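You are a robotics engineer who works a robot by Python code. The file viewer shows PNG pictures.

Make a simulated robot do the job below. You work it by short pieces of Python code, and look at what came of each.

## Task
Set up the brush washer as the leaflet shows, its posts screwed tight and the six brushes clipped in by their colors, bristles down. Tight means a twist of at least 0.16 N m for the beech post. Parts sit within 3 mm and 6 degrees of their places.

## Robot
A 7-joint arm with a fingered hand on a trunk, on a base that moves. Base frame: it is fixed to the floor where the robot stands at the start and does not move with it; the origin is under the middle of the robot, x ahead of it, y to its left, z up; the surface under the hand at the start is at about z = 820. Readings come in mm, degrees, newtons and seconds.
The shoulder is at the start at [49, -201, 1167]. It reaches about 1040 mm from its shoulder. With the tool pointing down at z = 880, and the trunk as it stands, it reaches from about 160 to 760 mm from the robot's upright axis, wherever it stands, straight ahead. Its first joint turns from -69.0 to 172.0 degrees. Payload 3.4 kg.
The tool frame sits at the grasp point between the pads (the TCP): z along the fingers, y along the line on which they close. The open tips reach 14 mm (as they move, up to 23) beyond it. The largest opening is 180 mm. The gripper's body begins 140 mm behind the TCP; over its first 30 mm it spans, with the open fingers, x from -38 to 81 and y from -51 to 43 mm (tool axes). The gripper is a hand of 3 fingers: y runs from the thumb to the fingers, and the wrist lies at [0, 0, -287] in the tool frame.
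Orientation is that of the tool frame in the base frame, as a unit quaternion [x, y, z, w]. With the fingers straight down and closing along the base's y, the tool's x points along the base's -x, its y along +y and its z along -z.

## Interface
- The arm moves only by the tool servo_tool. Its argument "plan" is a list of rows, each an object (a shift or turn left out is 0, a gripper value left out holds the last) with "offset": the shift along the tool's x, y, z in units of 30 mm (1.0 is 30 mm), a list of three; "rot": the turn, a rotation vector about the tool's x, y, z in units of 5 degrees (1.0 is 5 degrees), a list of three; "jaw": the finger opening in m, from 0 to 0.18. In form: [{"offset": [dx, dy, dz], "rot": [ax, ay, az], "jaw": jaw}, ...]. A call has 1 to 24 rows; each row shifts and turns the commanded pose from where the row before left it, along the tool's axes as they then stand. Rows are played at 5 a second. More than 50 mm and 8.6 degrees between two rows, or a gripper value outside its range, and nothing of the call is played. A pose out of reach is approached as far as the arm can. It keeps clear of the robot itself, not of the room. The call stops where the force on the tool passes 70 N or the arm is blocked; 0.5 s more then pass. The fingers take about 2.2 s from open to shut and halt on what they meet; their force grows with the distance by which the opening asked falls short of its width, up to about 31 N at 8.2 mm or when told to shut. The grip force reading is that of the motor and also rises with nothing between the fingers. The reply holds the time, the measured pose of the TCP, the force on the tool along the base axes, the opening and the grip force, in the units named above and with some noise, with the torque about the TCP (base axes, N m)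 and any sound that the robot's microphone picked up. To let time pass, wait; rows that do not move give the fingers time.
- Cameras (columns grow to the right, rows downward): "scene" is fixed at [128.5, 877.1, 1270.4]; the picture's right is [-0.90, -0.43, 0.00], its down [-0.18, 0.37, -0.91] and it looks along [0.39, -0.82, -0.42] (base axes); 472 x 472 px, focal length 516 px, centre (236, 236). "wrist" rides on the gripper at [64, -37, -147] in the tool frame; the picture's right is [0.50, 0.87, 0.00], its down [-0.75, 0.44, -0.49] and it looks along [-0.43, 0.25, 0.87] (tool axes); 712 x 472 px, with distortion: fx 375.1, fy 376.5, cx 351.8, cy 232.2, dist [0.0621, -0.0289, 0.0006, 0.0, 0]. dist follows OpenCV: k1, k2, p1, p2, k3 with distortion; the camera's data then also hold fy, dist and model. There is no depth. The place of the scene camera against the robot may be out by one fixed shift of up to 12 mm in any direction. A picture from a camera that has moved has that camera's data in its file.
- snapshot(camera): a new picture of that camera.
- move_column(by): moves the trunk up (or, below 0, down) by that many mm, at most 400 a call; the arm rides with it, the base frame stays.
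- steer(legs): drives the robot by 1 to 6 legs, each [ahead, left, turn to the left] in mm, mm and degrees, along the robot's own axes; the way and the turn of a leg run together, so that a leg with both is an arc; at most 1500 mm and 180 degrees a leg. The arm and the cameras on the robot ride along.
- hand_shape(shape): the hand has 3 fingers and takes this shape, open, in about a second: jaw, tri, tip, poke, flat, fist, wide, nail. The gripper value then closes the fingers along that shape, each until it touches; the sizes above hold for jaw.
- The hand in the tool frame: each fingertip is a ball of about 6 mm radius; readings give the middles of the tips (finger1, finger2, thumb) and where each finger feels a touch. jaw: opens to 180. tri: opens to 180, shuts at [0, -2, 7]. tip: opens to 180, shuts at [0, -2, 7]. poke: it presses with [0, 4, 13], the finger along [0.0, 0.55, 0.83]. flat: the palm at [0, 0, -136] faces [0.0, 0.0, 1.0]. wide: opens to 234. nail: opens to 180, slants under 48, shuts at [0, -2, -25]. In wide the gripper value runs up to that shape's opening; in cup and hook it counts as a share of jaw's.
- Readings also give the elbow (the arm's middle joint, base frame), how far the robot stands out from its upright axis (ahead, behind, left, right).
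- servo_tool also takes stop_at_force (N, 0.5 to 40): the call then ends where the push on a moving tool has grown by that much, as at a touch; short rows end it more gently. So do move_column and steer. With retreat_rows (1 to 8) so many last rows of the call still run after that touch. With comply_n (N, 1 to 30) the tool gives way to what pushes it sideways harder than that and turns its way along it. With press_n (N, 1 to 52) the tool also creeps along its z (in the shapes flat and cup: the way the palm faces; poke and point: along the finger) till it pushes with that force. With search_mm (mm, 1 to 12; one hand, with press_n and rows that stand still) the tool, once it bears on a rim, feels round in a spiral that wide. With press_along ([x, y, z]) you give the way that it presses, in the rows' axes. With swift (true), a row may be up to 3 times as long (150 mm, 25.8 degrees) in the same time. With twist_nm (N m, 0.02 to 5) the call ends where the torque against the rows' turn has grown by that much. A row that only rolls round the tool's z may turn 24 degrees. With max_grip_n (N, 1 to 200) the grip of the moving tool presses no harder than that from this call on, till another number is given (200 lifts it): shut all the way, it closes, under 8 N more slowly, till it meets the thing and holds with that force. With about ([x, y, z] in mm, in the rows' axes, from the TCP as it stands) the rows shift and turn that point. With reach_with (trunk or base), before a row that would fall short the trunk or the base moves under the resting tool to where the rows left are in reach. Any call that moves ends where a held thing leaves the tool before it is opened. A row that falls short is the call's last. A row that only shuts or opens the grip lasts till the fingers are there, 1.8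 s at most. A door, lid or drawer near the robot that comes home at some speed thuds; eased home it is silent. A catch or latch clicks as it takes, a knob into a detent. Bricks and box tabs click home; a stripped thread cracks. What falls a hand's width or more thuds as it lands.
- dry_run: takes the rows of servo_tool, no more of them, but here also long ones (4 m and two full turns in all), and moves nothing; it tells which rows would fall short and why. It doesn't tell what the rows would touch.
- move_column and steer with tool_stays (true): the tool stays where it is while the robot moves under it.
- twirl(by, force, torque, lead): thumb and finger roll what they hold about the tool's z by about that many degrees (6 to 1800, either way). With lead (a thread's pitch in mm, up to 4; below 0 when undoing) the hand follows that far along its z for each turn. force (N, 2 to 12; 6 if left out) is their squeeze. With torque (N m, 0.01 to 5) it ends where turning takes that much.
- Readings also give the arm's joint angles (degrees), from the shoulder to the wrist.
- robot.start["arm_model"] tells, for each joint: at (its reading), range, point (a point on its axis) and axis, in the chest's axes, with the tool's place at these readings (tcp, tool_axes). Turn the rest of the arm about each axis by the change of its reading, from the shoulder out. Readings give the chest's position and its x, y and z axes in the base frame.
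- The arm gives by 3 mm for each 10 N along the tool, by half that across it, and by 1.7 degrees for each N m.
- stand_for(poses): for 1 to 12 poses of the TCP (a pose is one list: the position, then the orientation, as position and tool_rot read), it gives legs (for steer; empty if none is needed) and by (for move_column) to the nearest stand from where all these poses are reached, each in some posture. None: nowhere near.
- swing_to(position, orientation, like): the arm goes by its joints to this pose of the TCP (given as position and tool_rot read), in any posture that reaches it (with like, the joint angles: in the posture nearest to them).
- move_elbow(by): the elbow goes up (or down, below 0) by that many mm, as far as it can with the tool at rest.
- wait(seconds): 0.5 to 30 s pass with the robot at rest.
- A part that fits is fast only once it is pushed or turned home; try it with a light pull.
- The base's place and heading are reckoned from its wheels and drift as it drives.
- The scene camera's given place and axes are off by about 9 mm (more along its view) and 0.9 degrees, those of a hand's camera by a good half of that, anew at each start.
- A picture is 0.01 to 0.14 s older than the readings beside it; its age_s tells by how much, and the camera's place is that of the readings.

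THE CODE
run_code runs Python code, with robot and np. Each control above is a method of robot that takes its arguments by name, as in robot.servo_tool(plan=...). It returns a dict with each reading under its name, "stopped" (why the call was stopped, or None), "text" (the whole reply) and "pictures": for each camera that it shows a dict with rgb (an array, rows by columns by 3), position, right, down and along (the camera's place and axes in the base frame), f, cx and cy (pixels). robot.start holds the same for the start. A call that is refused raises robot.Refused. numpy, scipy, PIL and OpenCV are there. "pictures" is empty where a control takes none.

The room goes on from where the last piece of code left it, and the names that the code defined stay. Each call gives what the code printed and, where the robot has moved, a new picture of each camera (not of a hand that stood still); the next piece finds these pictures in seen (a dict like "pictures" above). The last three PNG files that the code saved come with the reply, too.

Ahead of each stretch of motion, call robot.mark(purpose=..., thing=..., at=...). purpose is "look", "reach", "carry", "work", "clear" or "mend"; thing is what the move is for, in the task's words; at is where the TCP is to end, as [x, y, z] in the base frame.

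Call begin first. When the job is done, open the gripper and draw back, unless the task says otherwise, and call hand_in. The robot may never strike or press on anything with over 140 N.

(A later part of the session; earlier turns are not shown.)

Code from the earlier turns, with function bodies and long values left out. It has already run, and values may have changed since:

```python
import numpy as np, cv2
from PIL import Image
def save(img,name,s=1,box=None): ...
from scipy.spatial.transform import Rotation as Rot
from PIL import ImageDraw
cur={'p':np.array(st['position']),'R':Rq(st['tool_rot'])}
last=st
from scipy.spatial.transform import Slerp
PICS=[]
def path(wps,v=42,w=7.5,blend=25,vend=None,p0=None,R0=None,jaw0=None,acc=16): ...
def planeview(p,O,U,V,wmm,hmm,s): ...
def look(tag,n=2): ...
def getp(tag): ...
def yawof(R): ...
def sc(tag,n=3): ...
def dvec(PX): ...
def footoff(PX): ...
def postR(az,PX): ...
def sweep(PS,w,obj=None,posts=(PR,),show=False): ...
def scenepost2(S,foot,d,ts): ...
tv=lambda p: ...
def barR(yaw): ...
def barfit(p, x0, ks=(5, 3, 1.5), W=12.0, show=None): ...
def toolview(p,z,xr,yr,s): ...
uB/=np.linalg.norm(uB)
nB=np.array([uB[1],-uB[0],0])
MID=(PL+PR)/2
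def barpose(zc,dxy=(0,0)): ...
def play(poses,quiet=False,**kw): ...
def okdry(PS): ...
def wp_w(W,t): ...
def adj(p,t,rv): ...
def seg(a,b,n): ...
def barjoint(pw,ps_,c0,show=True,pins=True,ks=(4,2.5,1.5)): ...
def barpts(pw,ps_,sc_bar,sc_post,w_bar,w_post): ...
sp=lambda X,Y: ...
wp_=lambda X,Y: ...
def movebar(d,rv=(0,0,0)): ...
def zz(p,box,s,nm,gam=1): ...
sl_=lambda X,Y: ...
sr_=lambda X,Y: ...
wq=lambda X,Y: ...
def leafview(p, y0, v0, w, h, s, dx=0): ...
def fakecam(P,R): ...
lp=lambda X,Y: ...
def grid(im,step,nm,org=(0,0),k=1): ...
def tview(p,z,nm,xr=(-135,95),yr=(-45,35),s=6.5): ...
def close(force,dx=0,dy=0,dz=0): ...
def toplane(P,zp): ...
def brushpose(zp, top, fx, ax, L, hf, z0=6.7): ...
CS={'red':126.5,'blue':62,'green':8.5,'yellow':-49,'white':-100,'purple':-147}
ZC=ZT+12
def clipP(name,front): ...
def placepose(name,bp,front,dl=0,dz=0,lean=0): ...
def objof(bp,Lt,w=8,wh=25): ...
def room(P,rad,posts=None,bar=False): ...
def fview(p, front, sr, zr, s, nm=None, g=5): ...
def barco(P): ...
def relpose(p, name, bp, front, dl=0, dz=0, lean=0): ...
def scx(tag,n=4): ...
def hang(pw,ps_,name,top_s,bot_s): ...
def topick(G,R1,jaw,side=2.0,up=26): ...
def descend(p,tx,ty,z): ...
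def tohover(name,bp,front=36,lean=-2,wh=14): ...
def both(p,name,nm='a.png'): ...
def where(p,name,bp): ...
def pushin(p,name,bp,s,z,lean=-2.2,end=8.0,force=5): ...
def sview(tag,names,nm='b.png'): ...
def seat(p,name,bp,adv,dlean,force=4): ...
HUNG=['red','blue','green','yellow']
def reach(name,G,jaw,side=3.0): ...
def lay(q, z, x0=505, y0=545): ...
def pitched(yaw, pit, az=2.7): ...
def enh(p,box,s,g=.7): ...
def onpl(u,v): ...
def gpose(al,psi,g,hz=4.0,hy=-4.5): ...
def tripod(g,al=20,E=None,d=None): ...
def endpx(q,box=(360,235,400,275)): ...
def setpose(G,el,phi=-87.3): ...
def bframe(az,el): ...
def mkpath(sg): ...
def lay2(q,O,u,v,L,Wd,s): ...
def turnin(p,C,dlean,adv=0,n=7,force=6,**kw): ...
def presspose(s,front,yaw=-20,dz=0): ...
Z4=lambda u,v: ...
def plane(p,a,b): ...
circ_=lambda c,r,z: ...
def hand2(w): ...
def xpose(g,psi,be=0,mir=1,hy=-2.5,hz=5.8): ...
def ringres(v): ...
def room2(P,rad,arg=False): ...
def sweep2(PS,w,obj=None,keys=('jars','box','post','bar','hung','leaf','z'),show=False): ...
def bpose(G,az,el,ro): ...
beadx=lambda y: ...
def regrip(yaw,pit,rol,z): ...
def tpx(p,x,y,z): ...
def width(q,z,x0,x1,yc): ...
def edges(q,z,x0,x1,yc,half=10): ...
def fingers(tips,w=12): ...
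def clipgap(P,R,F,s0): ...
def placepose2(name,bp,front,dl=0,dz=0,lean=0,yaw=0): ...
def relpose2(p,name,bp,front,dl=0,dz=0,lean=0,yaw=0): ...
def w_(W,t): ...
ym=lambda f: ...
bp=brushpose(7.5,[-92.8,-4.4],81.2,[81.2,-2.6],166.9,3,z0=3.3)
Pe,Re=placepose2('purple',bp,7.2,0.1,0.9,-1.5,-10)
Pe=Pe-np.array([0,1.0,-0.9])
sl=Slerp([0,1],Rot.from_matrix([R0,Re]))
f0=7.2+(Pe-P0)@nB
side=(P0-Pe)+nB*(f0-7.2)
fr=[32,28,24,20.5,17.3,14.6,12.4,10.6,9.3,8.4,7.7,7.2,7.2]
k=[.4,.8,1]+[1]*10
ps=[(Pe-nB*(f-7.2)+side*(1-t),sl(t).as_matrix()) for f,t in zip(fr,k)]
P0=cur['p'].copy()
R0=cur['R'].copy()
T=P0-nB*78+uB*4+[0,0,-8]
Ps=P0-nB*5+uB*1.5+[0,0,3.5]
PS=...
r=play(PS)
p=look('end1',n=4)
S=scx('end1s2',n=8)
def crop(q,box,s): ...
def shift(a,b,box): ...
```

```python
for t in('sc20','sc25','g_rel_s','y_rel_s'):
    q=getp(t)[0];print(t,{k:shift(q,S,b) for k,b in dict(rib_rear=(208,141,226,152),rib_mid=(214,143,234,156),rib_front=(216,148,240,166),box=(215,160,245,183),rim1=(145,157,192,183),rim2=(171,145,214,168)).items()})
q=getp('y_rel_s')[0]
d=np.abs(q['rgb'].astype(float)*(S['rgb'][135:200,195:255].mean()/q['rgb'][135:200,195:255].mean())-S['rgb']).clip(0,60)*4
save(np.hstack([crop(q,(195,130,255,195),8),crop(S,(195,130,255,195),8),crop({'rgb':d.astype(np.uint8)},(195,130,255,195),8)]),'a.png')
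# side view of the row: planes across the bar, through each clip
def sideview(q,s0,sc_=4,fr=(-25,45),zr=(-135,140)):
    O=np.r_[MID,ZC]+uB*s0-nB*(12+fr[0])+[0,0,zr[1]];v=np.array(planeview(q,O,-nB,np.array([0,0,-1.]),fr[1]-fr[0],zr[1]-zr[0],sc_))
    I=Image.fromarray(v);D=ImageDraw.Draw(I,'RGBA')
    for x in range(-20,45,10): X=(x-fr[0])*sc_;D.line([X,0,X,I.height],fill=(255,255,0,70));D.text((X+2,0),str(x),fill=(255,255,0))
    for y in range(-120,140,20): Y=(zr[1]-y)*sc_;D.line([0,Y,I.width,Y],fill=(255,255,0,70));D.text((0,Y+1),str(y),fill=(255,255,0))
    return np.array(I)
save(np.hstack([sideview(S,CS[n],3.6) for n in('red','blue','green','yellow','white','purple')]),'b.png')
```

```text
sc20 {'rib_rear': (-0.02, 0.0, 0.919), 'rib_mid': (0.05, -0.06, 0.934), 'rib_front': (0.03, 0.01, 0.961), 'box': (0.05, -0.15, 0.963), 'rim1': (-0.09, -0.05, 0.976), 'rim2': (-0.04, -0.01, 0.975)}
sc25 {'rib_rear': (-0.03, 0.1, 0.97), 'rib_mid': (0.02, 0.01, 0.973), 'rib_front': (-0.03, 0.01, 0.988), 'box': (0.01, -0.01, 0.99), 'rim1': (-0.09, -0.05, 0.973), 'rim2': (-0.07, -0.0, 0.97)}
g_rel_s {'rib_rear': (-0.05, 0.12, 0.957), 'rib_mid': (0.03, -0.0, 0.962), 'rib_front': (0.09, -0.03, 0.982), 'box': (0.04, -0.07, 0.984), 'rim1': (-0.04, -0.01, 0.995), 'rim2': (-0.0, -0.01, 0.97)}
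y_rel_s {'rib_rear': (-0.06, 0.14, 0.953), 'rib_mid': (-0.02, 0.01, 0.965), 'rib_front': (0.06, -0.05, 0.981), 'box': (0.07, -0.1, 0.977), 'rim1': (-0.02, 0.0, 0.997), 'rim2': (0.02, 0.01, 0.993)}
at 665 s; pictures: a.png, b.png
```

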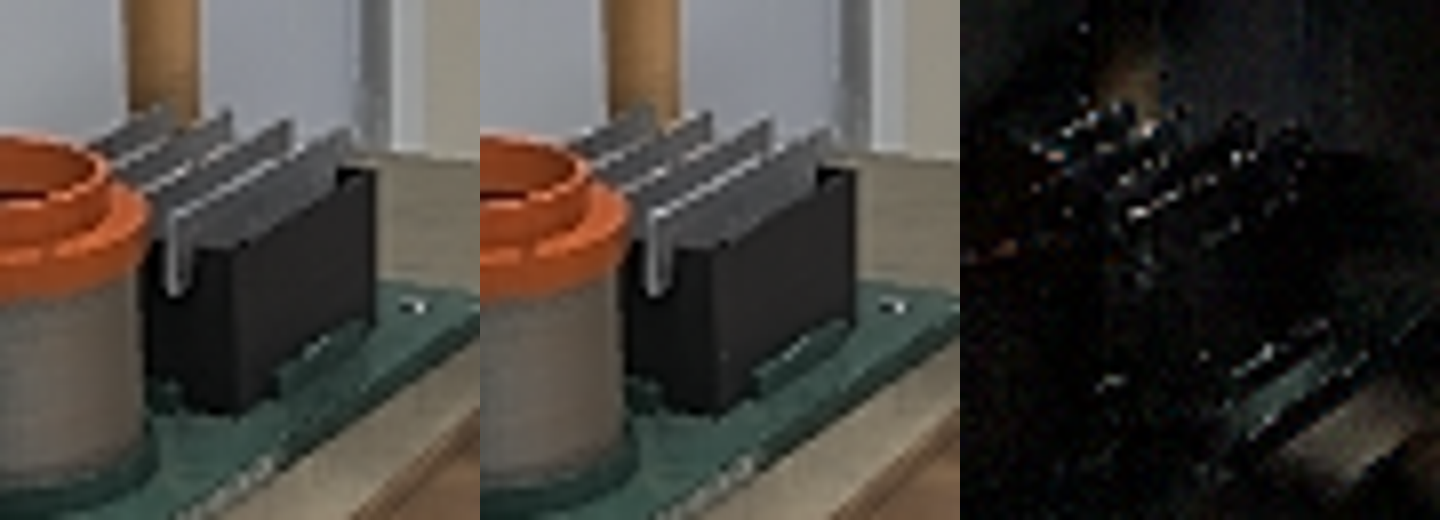

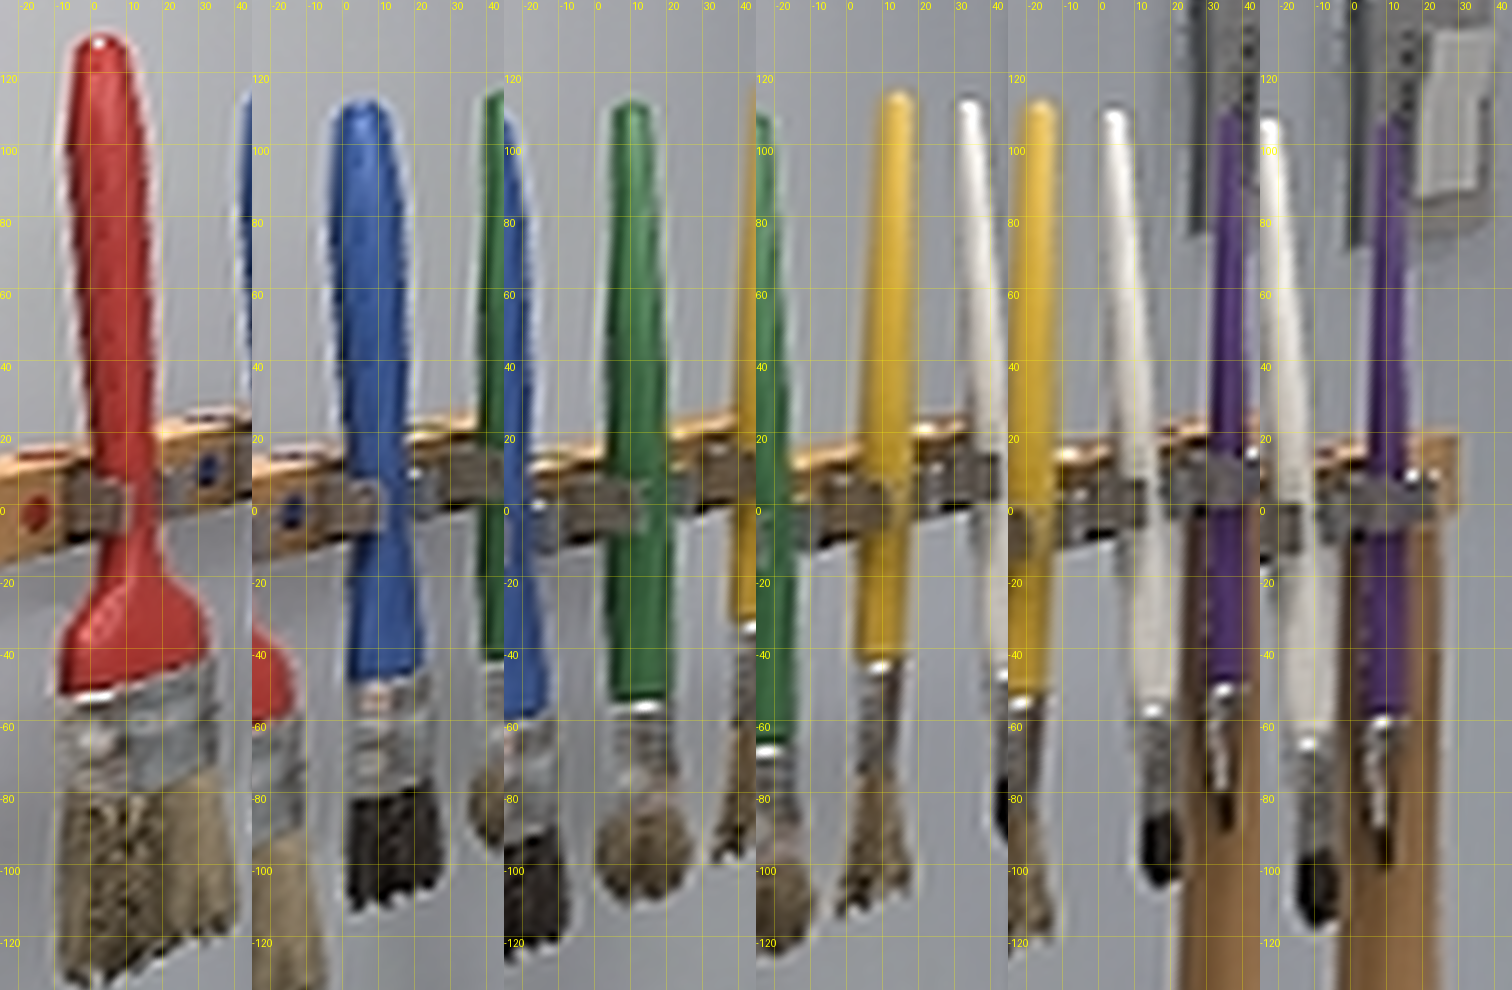

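```python
def headwidth(q,tag):
    g=(q['rgb'].astype(float)/255)**2.2;g=g.mean(2)
    sub=cv2.blur(g,(1,5))[100:112,200:216] if 0 else None
    box=g[98:114,198:216];b=cv2.blur(box,(2,4));i,j=np.unravel_index(b.argmin(),b.shape);i+=98;j+=198
    return i,j
ims=[]
for t in('w_h2_s','w_in_s','w_h4s','w_h5s','w_in6s','p_hs','end1s2'):
    q=getp(t)[0];i,j=headwidth(q,t);g=q['rgb'].astype(float)[...,0]
    print(t,i,j);print(np.round(g[i-2:i+2,j-5:j+5].mean(0)).astype(int))
    ims.append(np.array(Image.fromarray(q['rgb'][i-22:i+10,j-6:j+6]).resize((200,533),Image.NEAREST)))
save(np.hstack(ims),'a.png')
a=fview(getp('end1')[0],17,(-112,-82),(-112,-50),12,None);b=fview(getp('p_h')[0],17,(-112,-82),(-112,-50),12,None);c=fview(getp('p_in')[0],17,(-112,-82),(-112,-50),12,None);save(np.hstack([a,b,c]),'b.png')
```

```text
w_h2_s 113 211
[146 146 153 154  45  48  53 102 121 130]
w_in_s 108 209
[144 144 148 160  17  32  42  46  96 108]
w_h4s 109 215
[ 93 104 104 111  65  38  34  93 131 150]
w_h5s 109 211
[143 144 162  78  29  29  43 115 122 133]
w_in6s 110 208
[139 153 103  21  18  17 150  92  98 102]
p_hs 110 208
[144 147 164  55  24  27  50 126 112 117]
end1s2 108 207
[146 146 149 162  15  28  37  46 114  94]
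at 665 s; pictures: a.png, b.png
```

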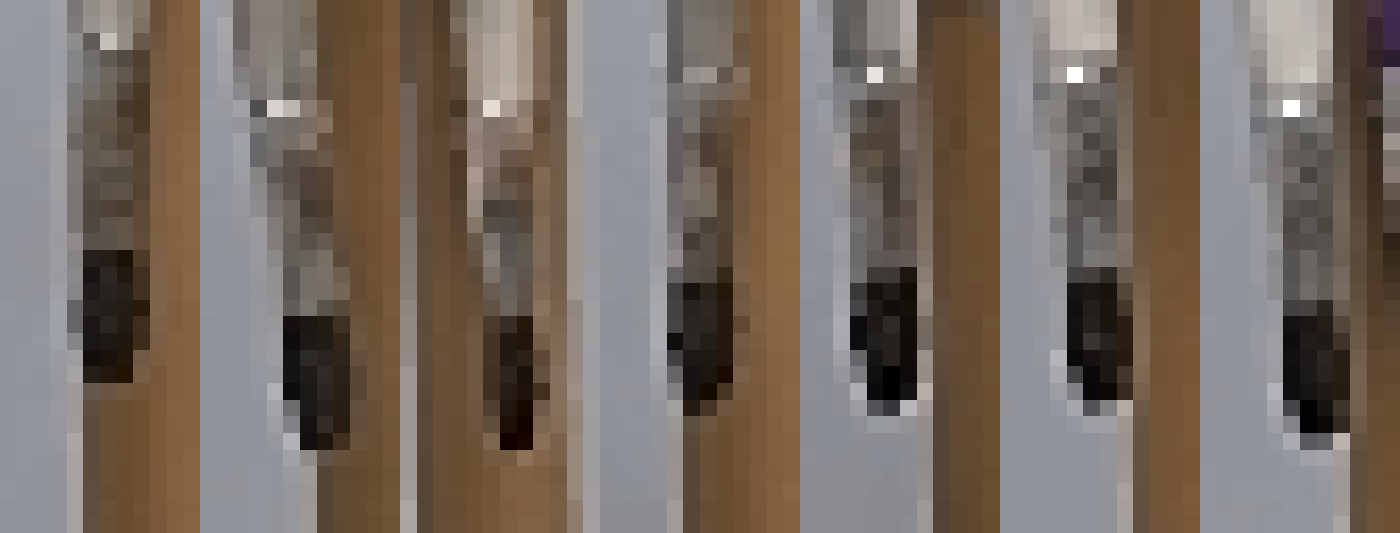

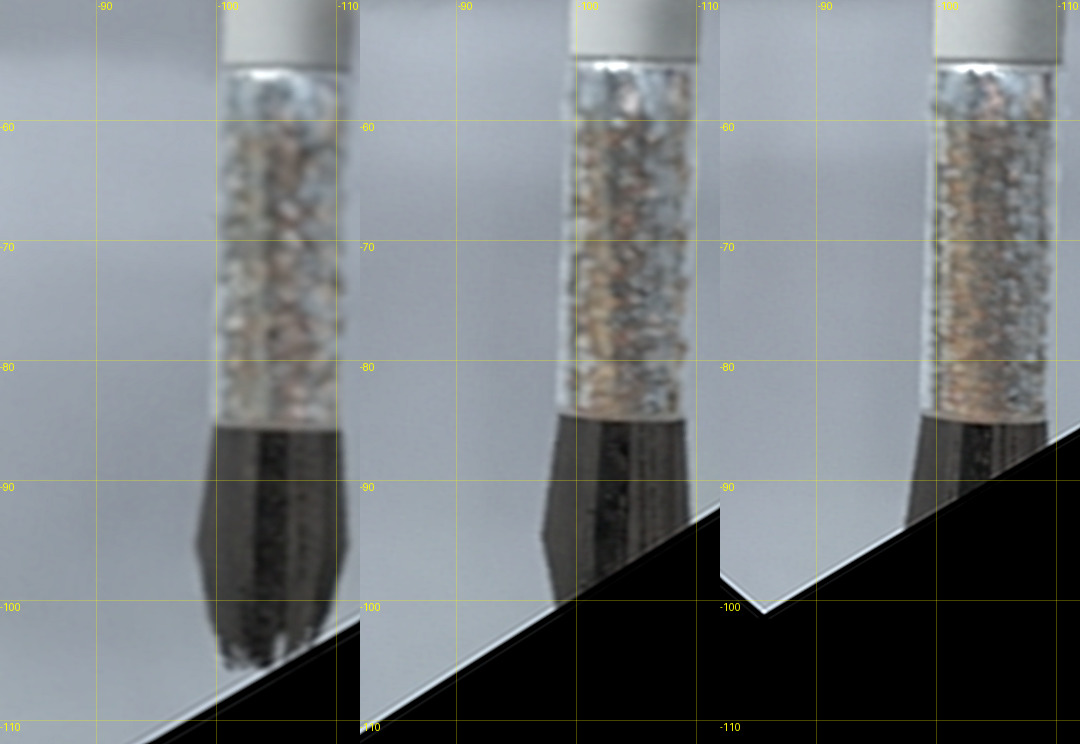

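```python
P0=cur['p'].copy();R0=cur['R'].copy();T=np.array([597.,-345,1108])
PS=path([(T,R0)],v=28,acc=10,vend=7);PS=[(x[0],x[1],80 if i==0 else None) for i,x in enumerate(PS)];sweep(PS,80);assert okdry(PS)
robot.mark(purpose='clear',thing='brush washer',at=list(map(float,T)))
r=play(PS)
p=look('end2',n=3);S2=sview('end2s',['white','purple','yellow','green','blue','red'])
print({k:shift(S,S2,b) for k,b in dict(bar=(108,70,135,100),tops=(132,8,215,40),heads=(142,100,212,145),jars=(148,145,215,210),ribs=(212,140,250,185)).items()})
fview(p,10,(-215,215),(-150,145),3.3,'a.png')
```

```text
{'leaf': 369, 'wall': 197, 'jars': 150, 'post': 92, 'z': 1024, 'bar': 59, 'hung': 59}
t 666.5 stop None p [597.1, -345.0, 1106.4] F [0.1, 0.3, 0.5] T [0.0, -0.03, -0.01] open 79.0 gf 0.0 q [90.9, 109.3, -109.7, 121.3, -44.4, -33.0, 36.3]
   joints allow a turn about the tool's z of : [190.0, -270.0]
  err [ 0.1  0.  -1.6] [ 0.07 -0.09  0.25] rows 6
{'bar': (0.0, -0.0, 1.0), 'tops': (0.0, -0.0, 1.0), 'heads': (-0.0, 0.01, 0.992), 'jars': (0.02, 0.01, 0.998), 'ribs': (-0.02, 0.0, 0.996)}
at 667 s; pictures: scene, wrist, b.png, a.png
```

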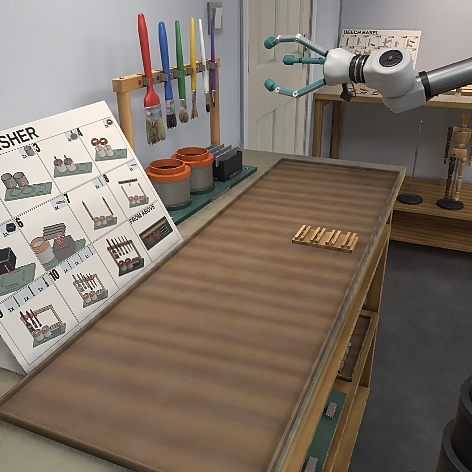

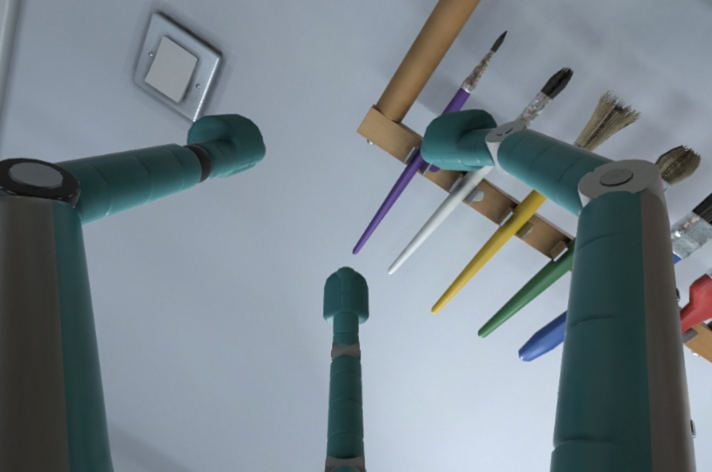

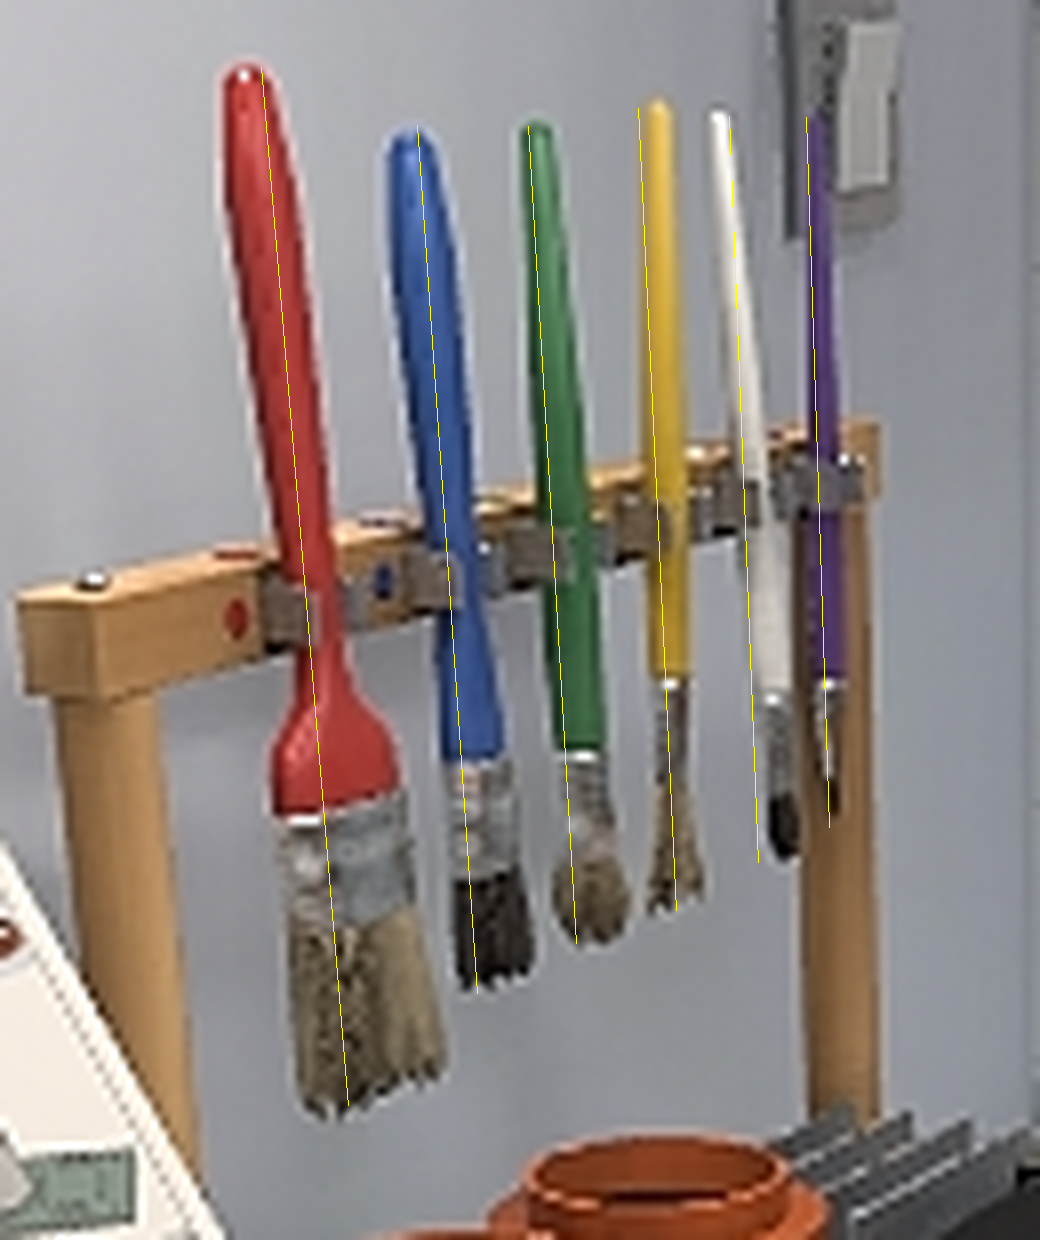

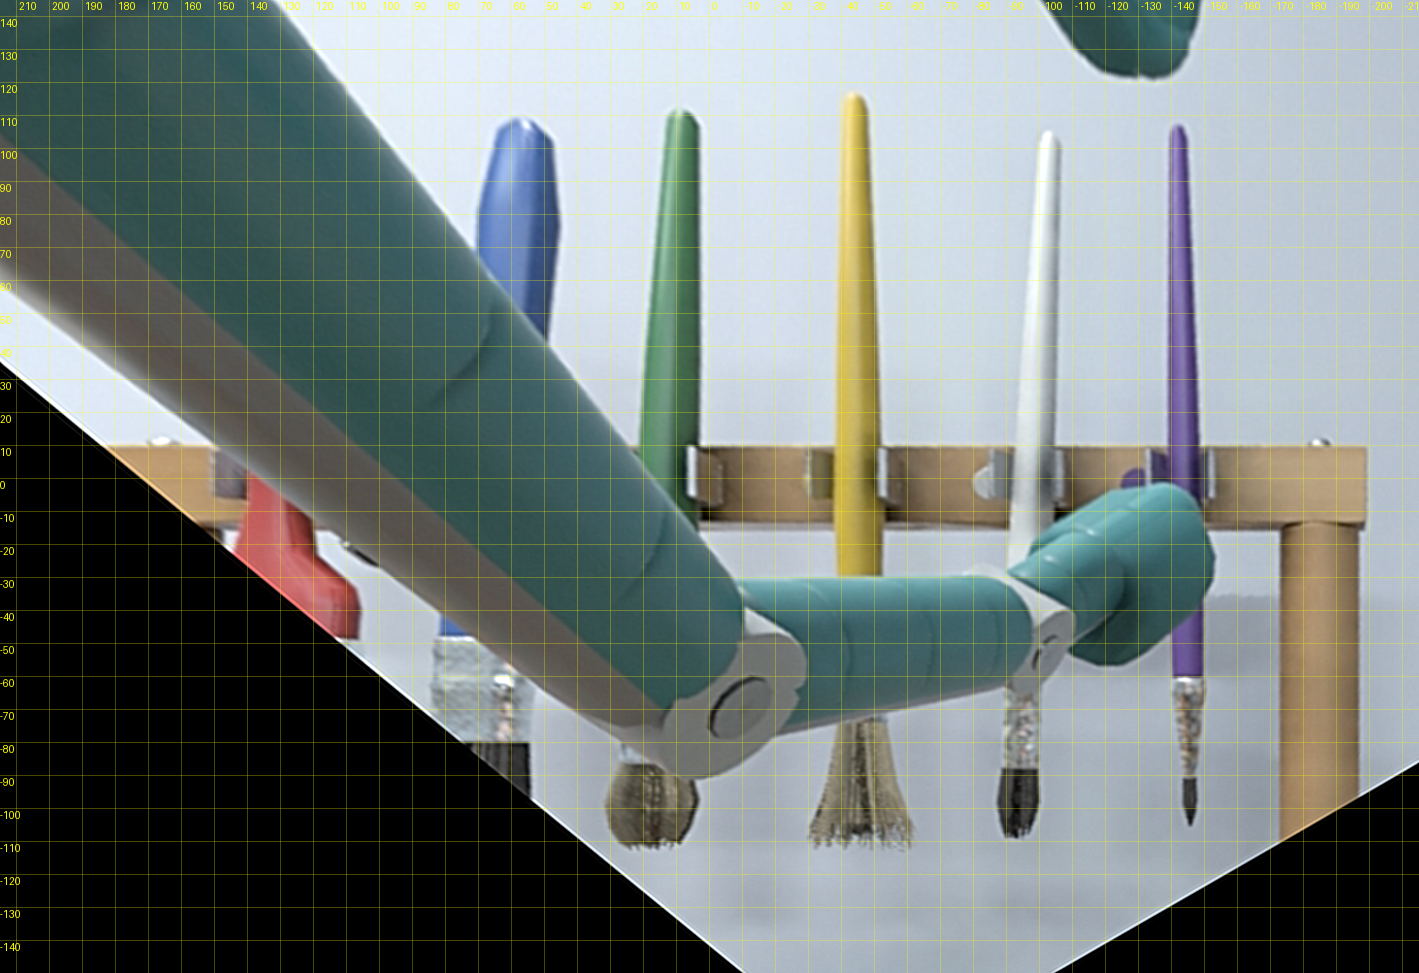

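Request:
hand_in()

```text
Handed in.
```

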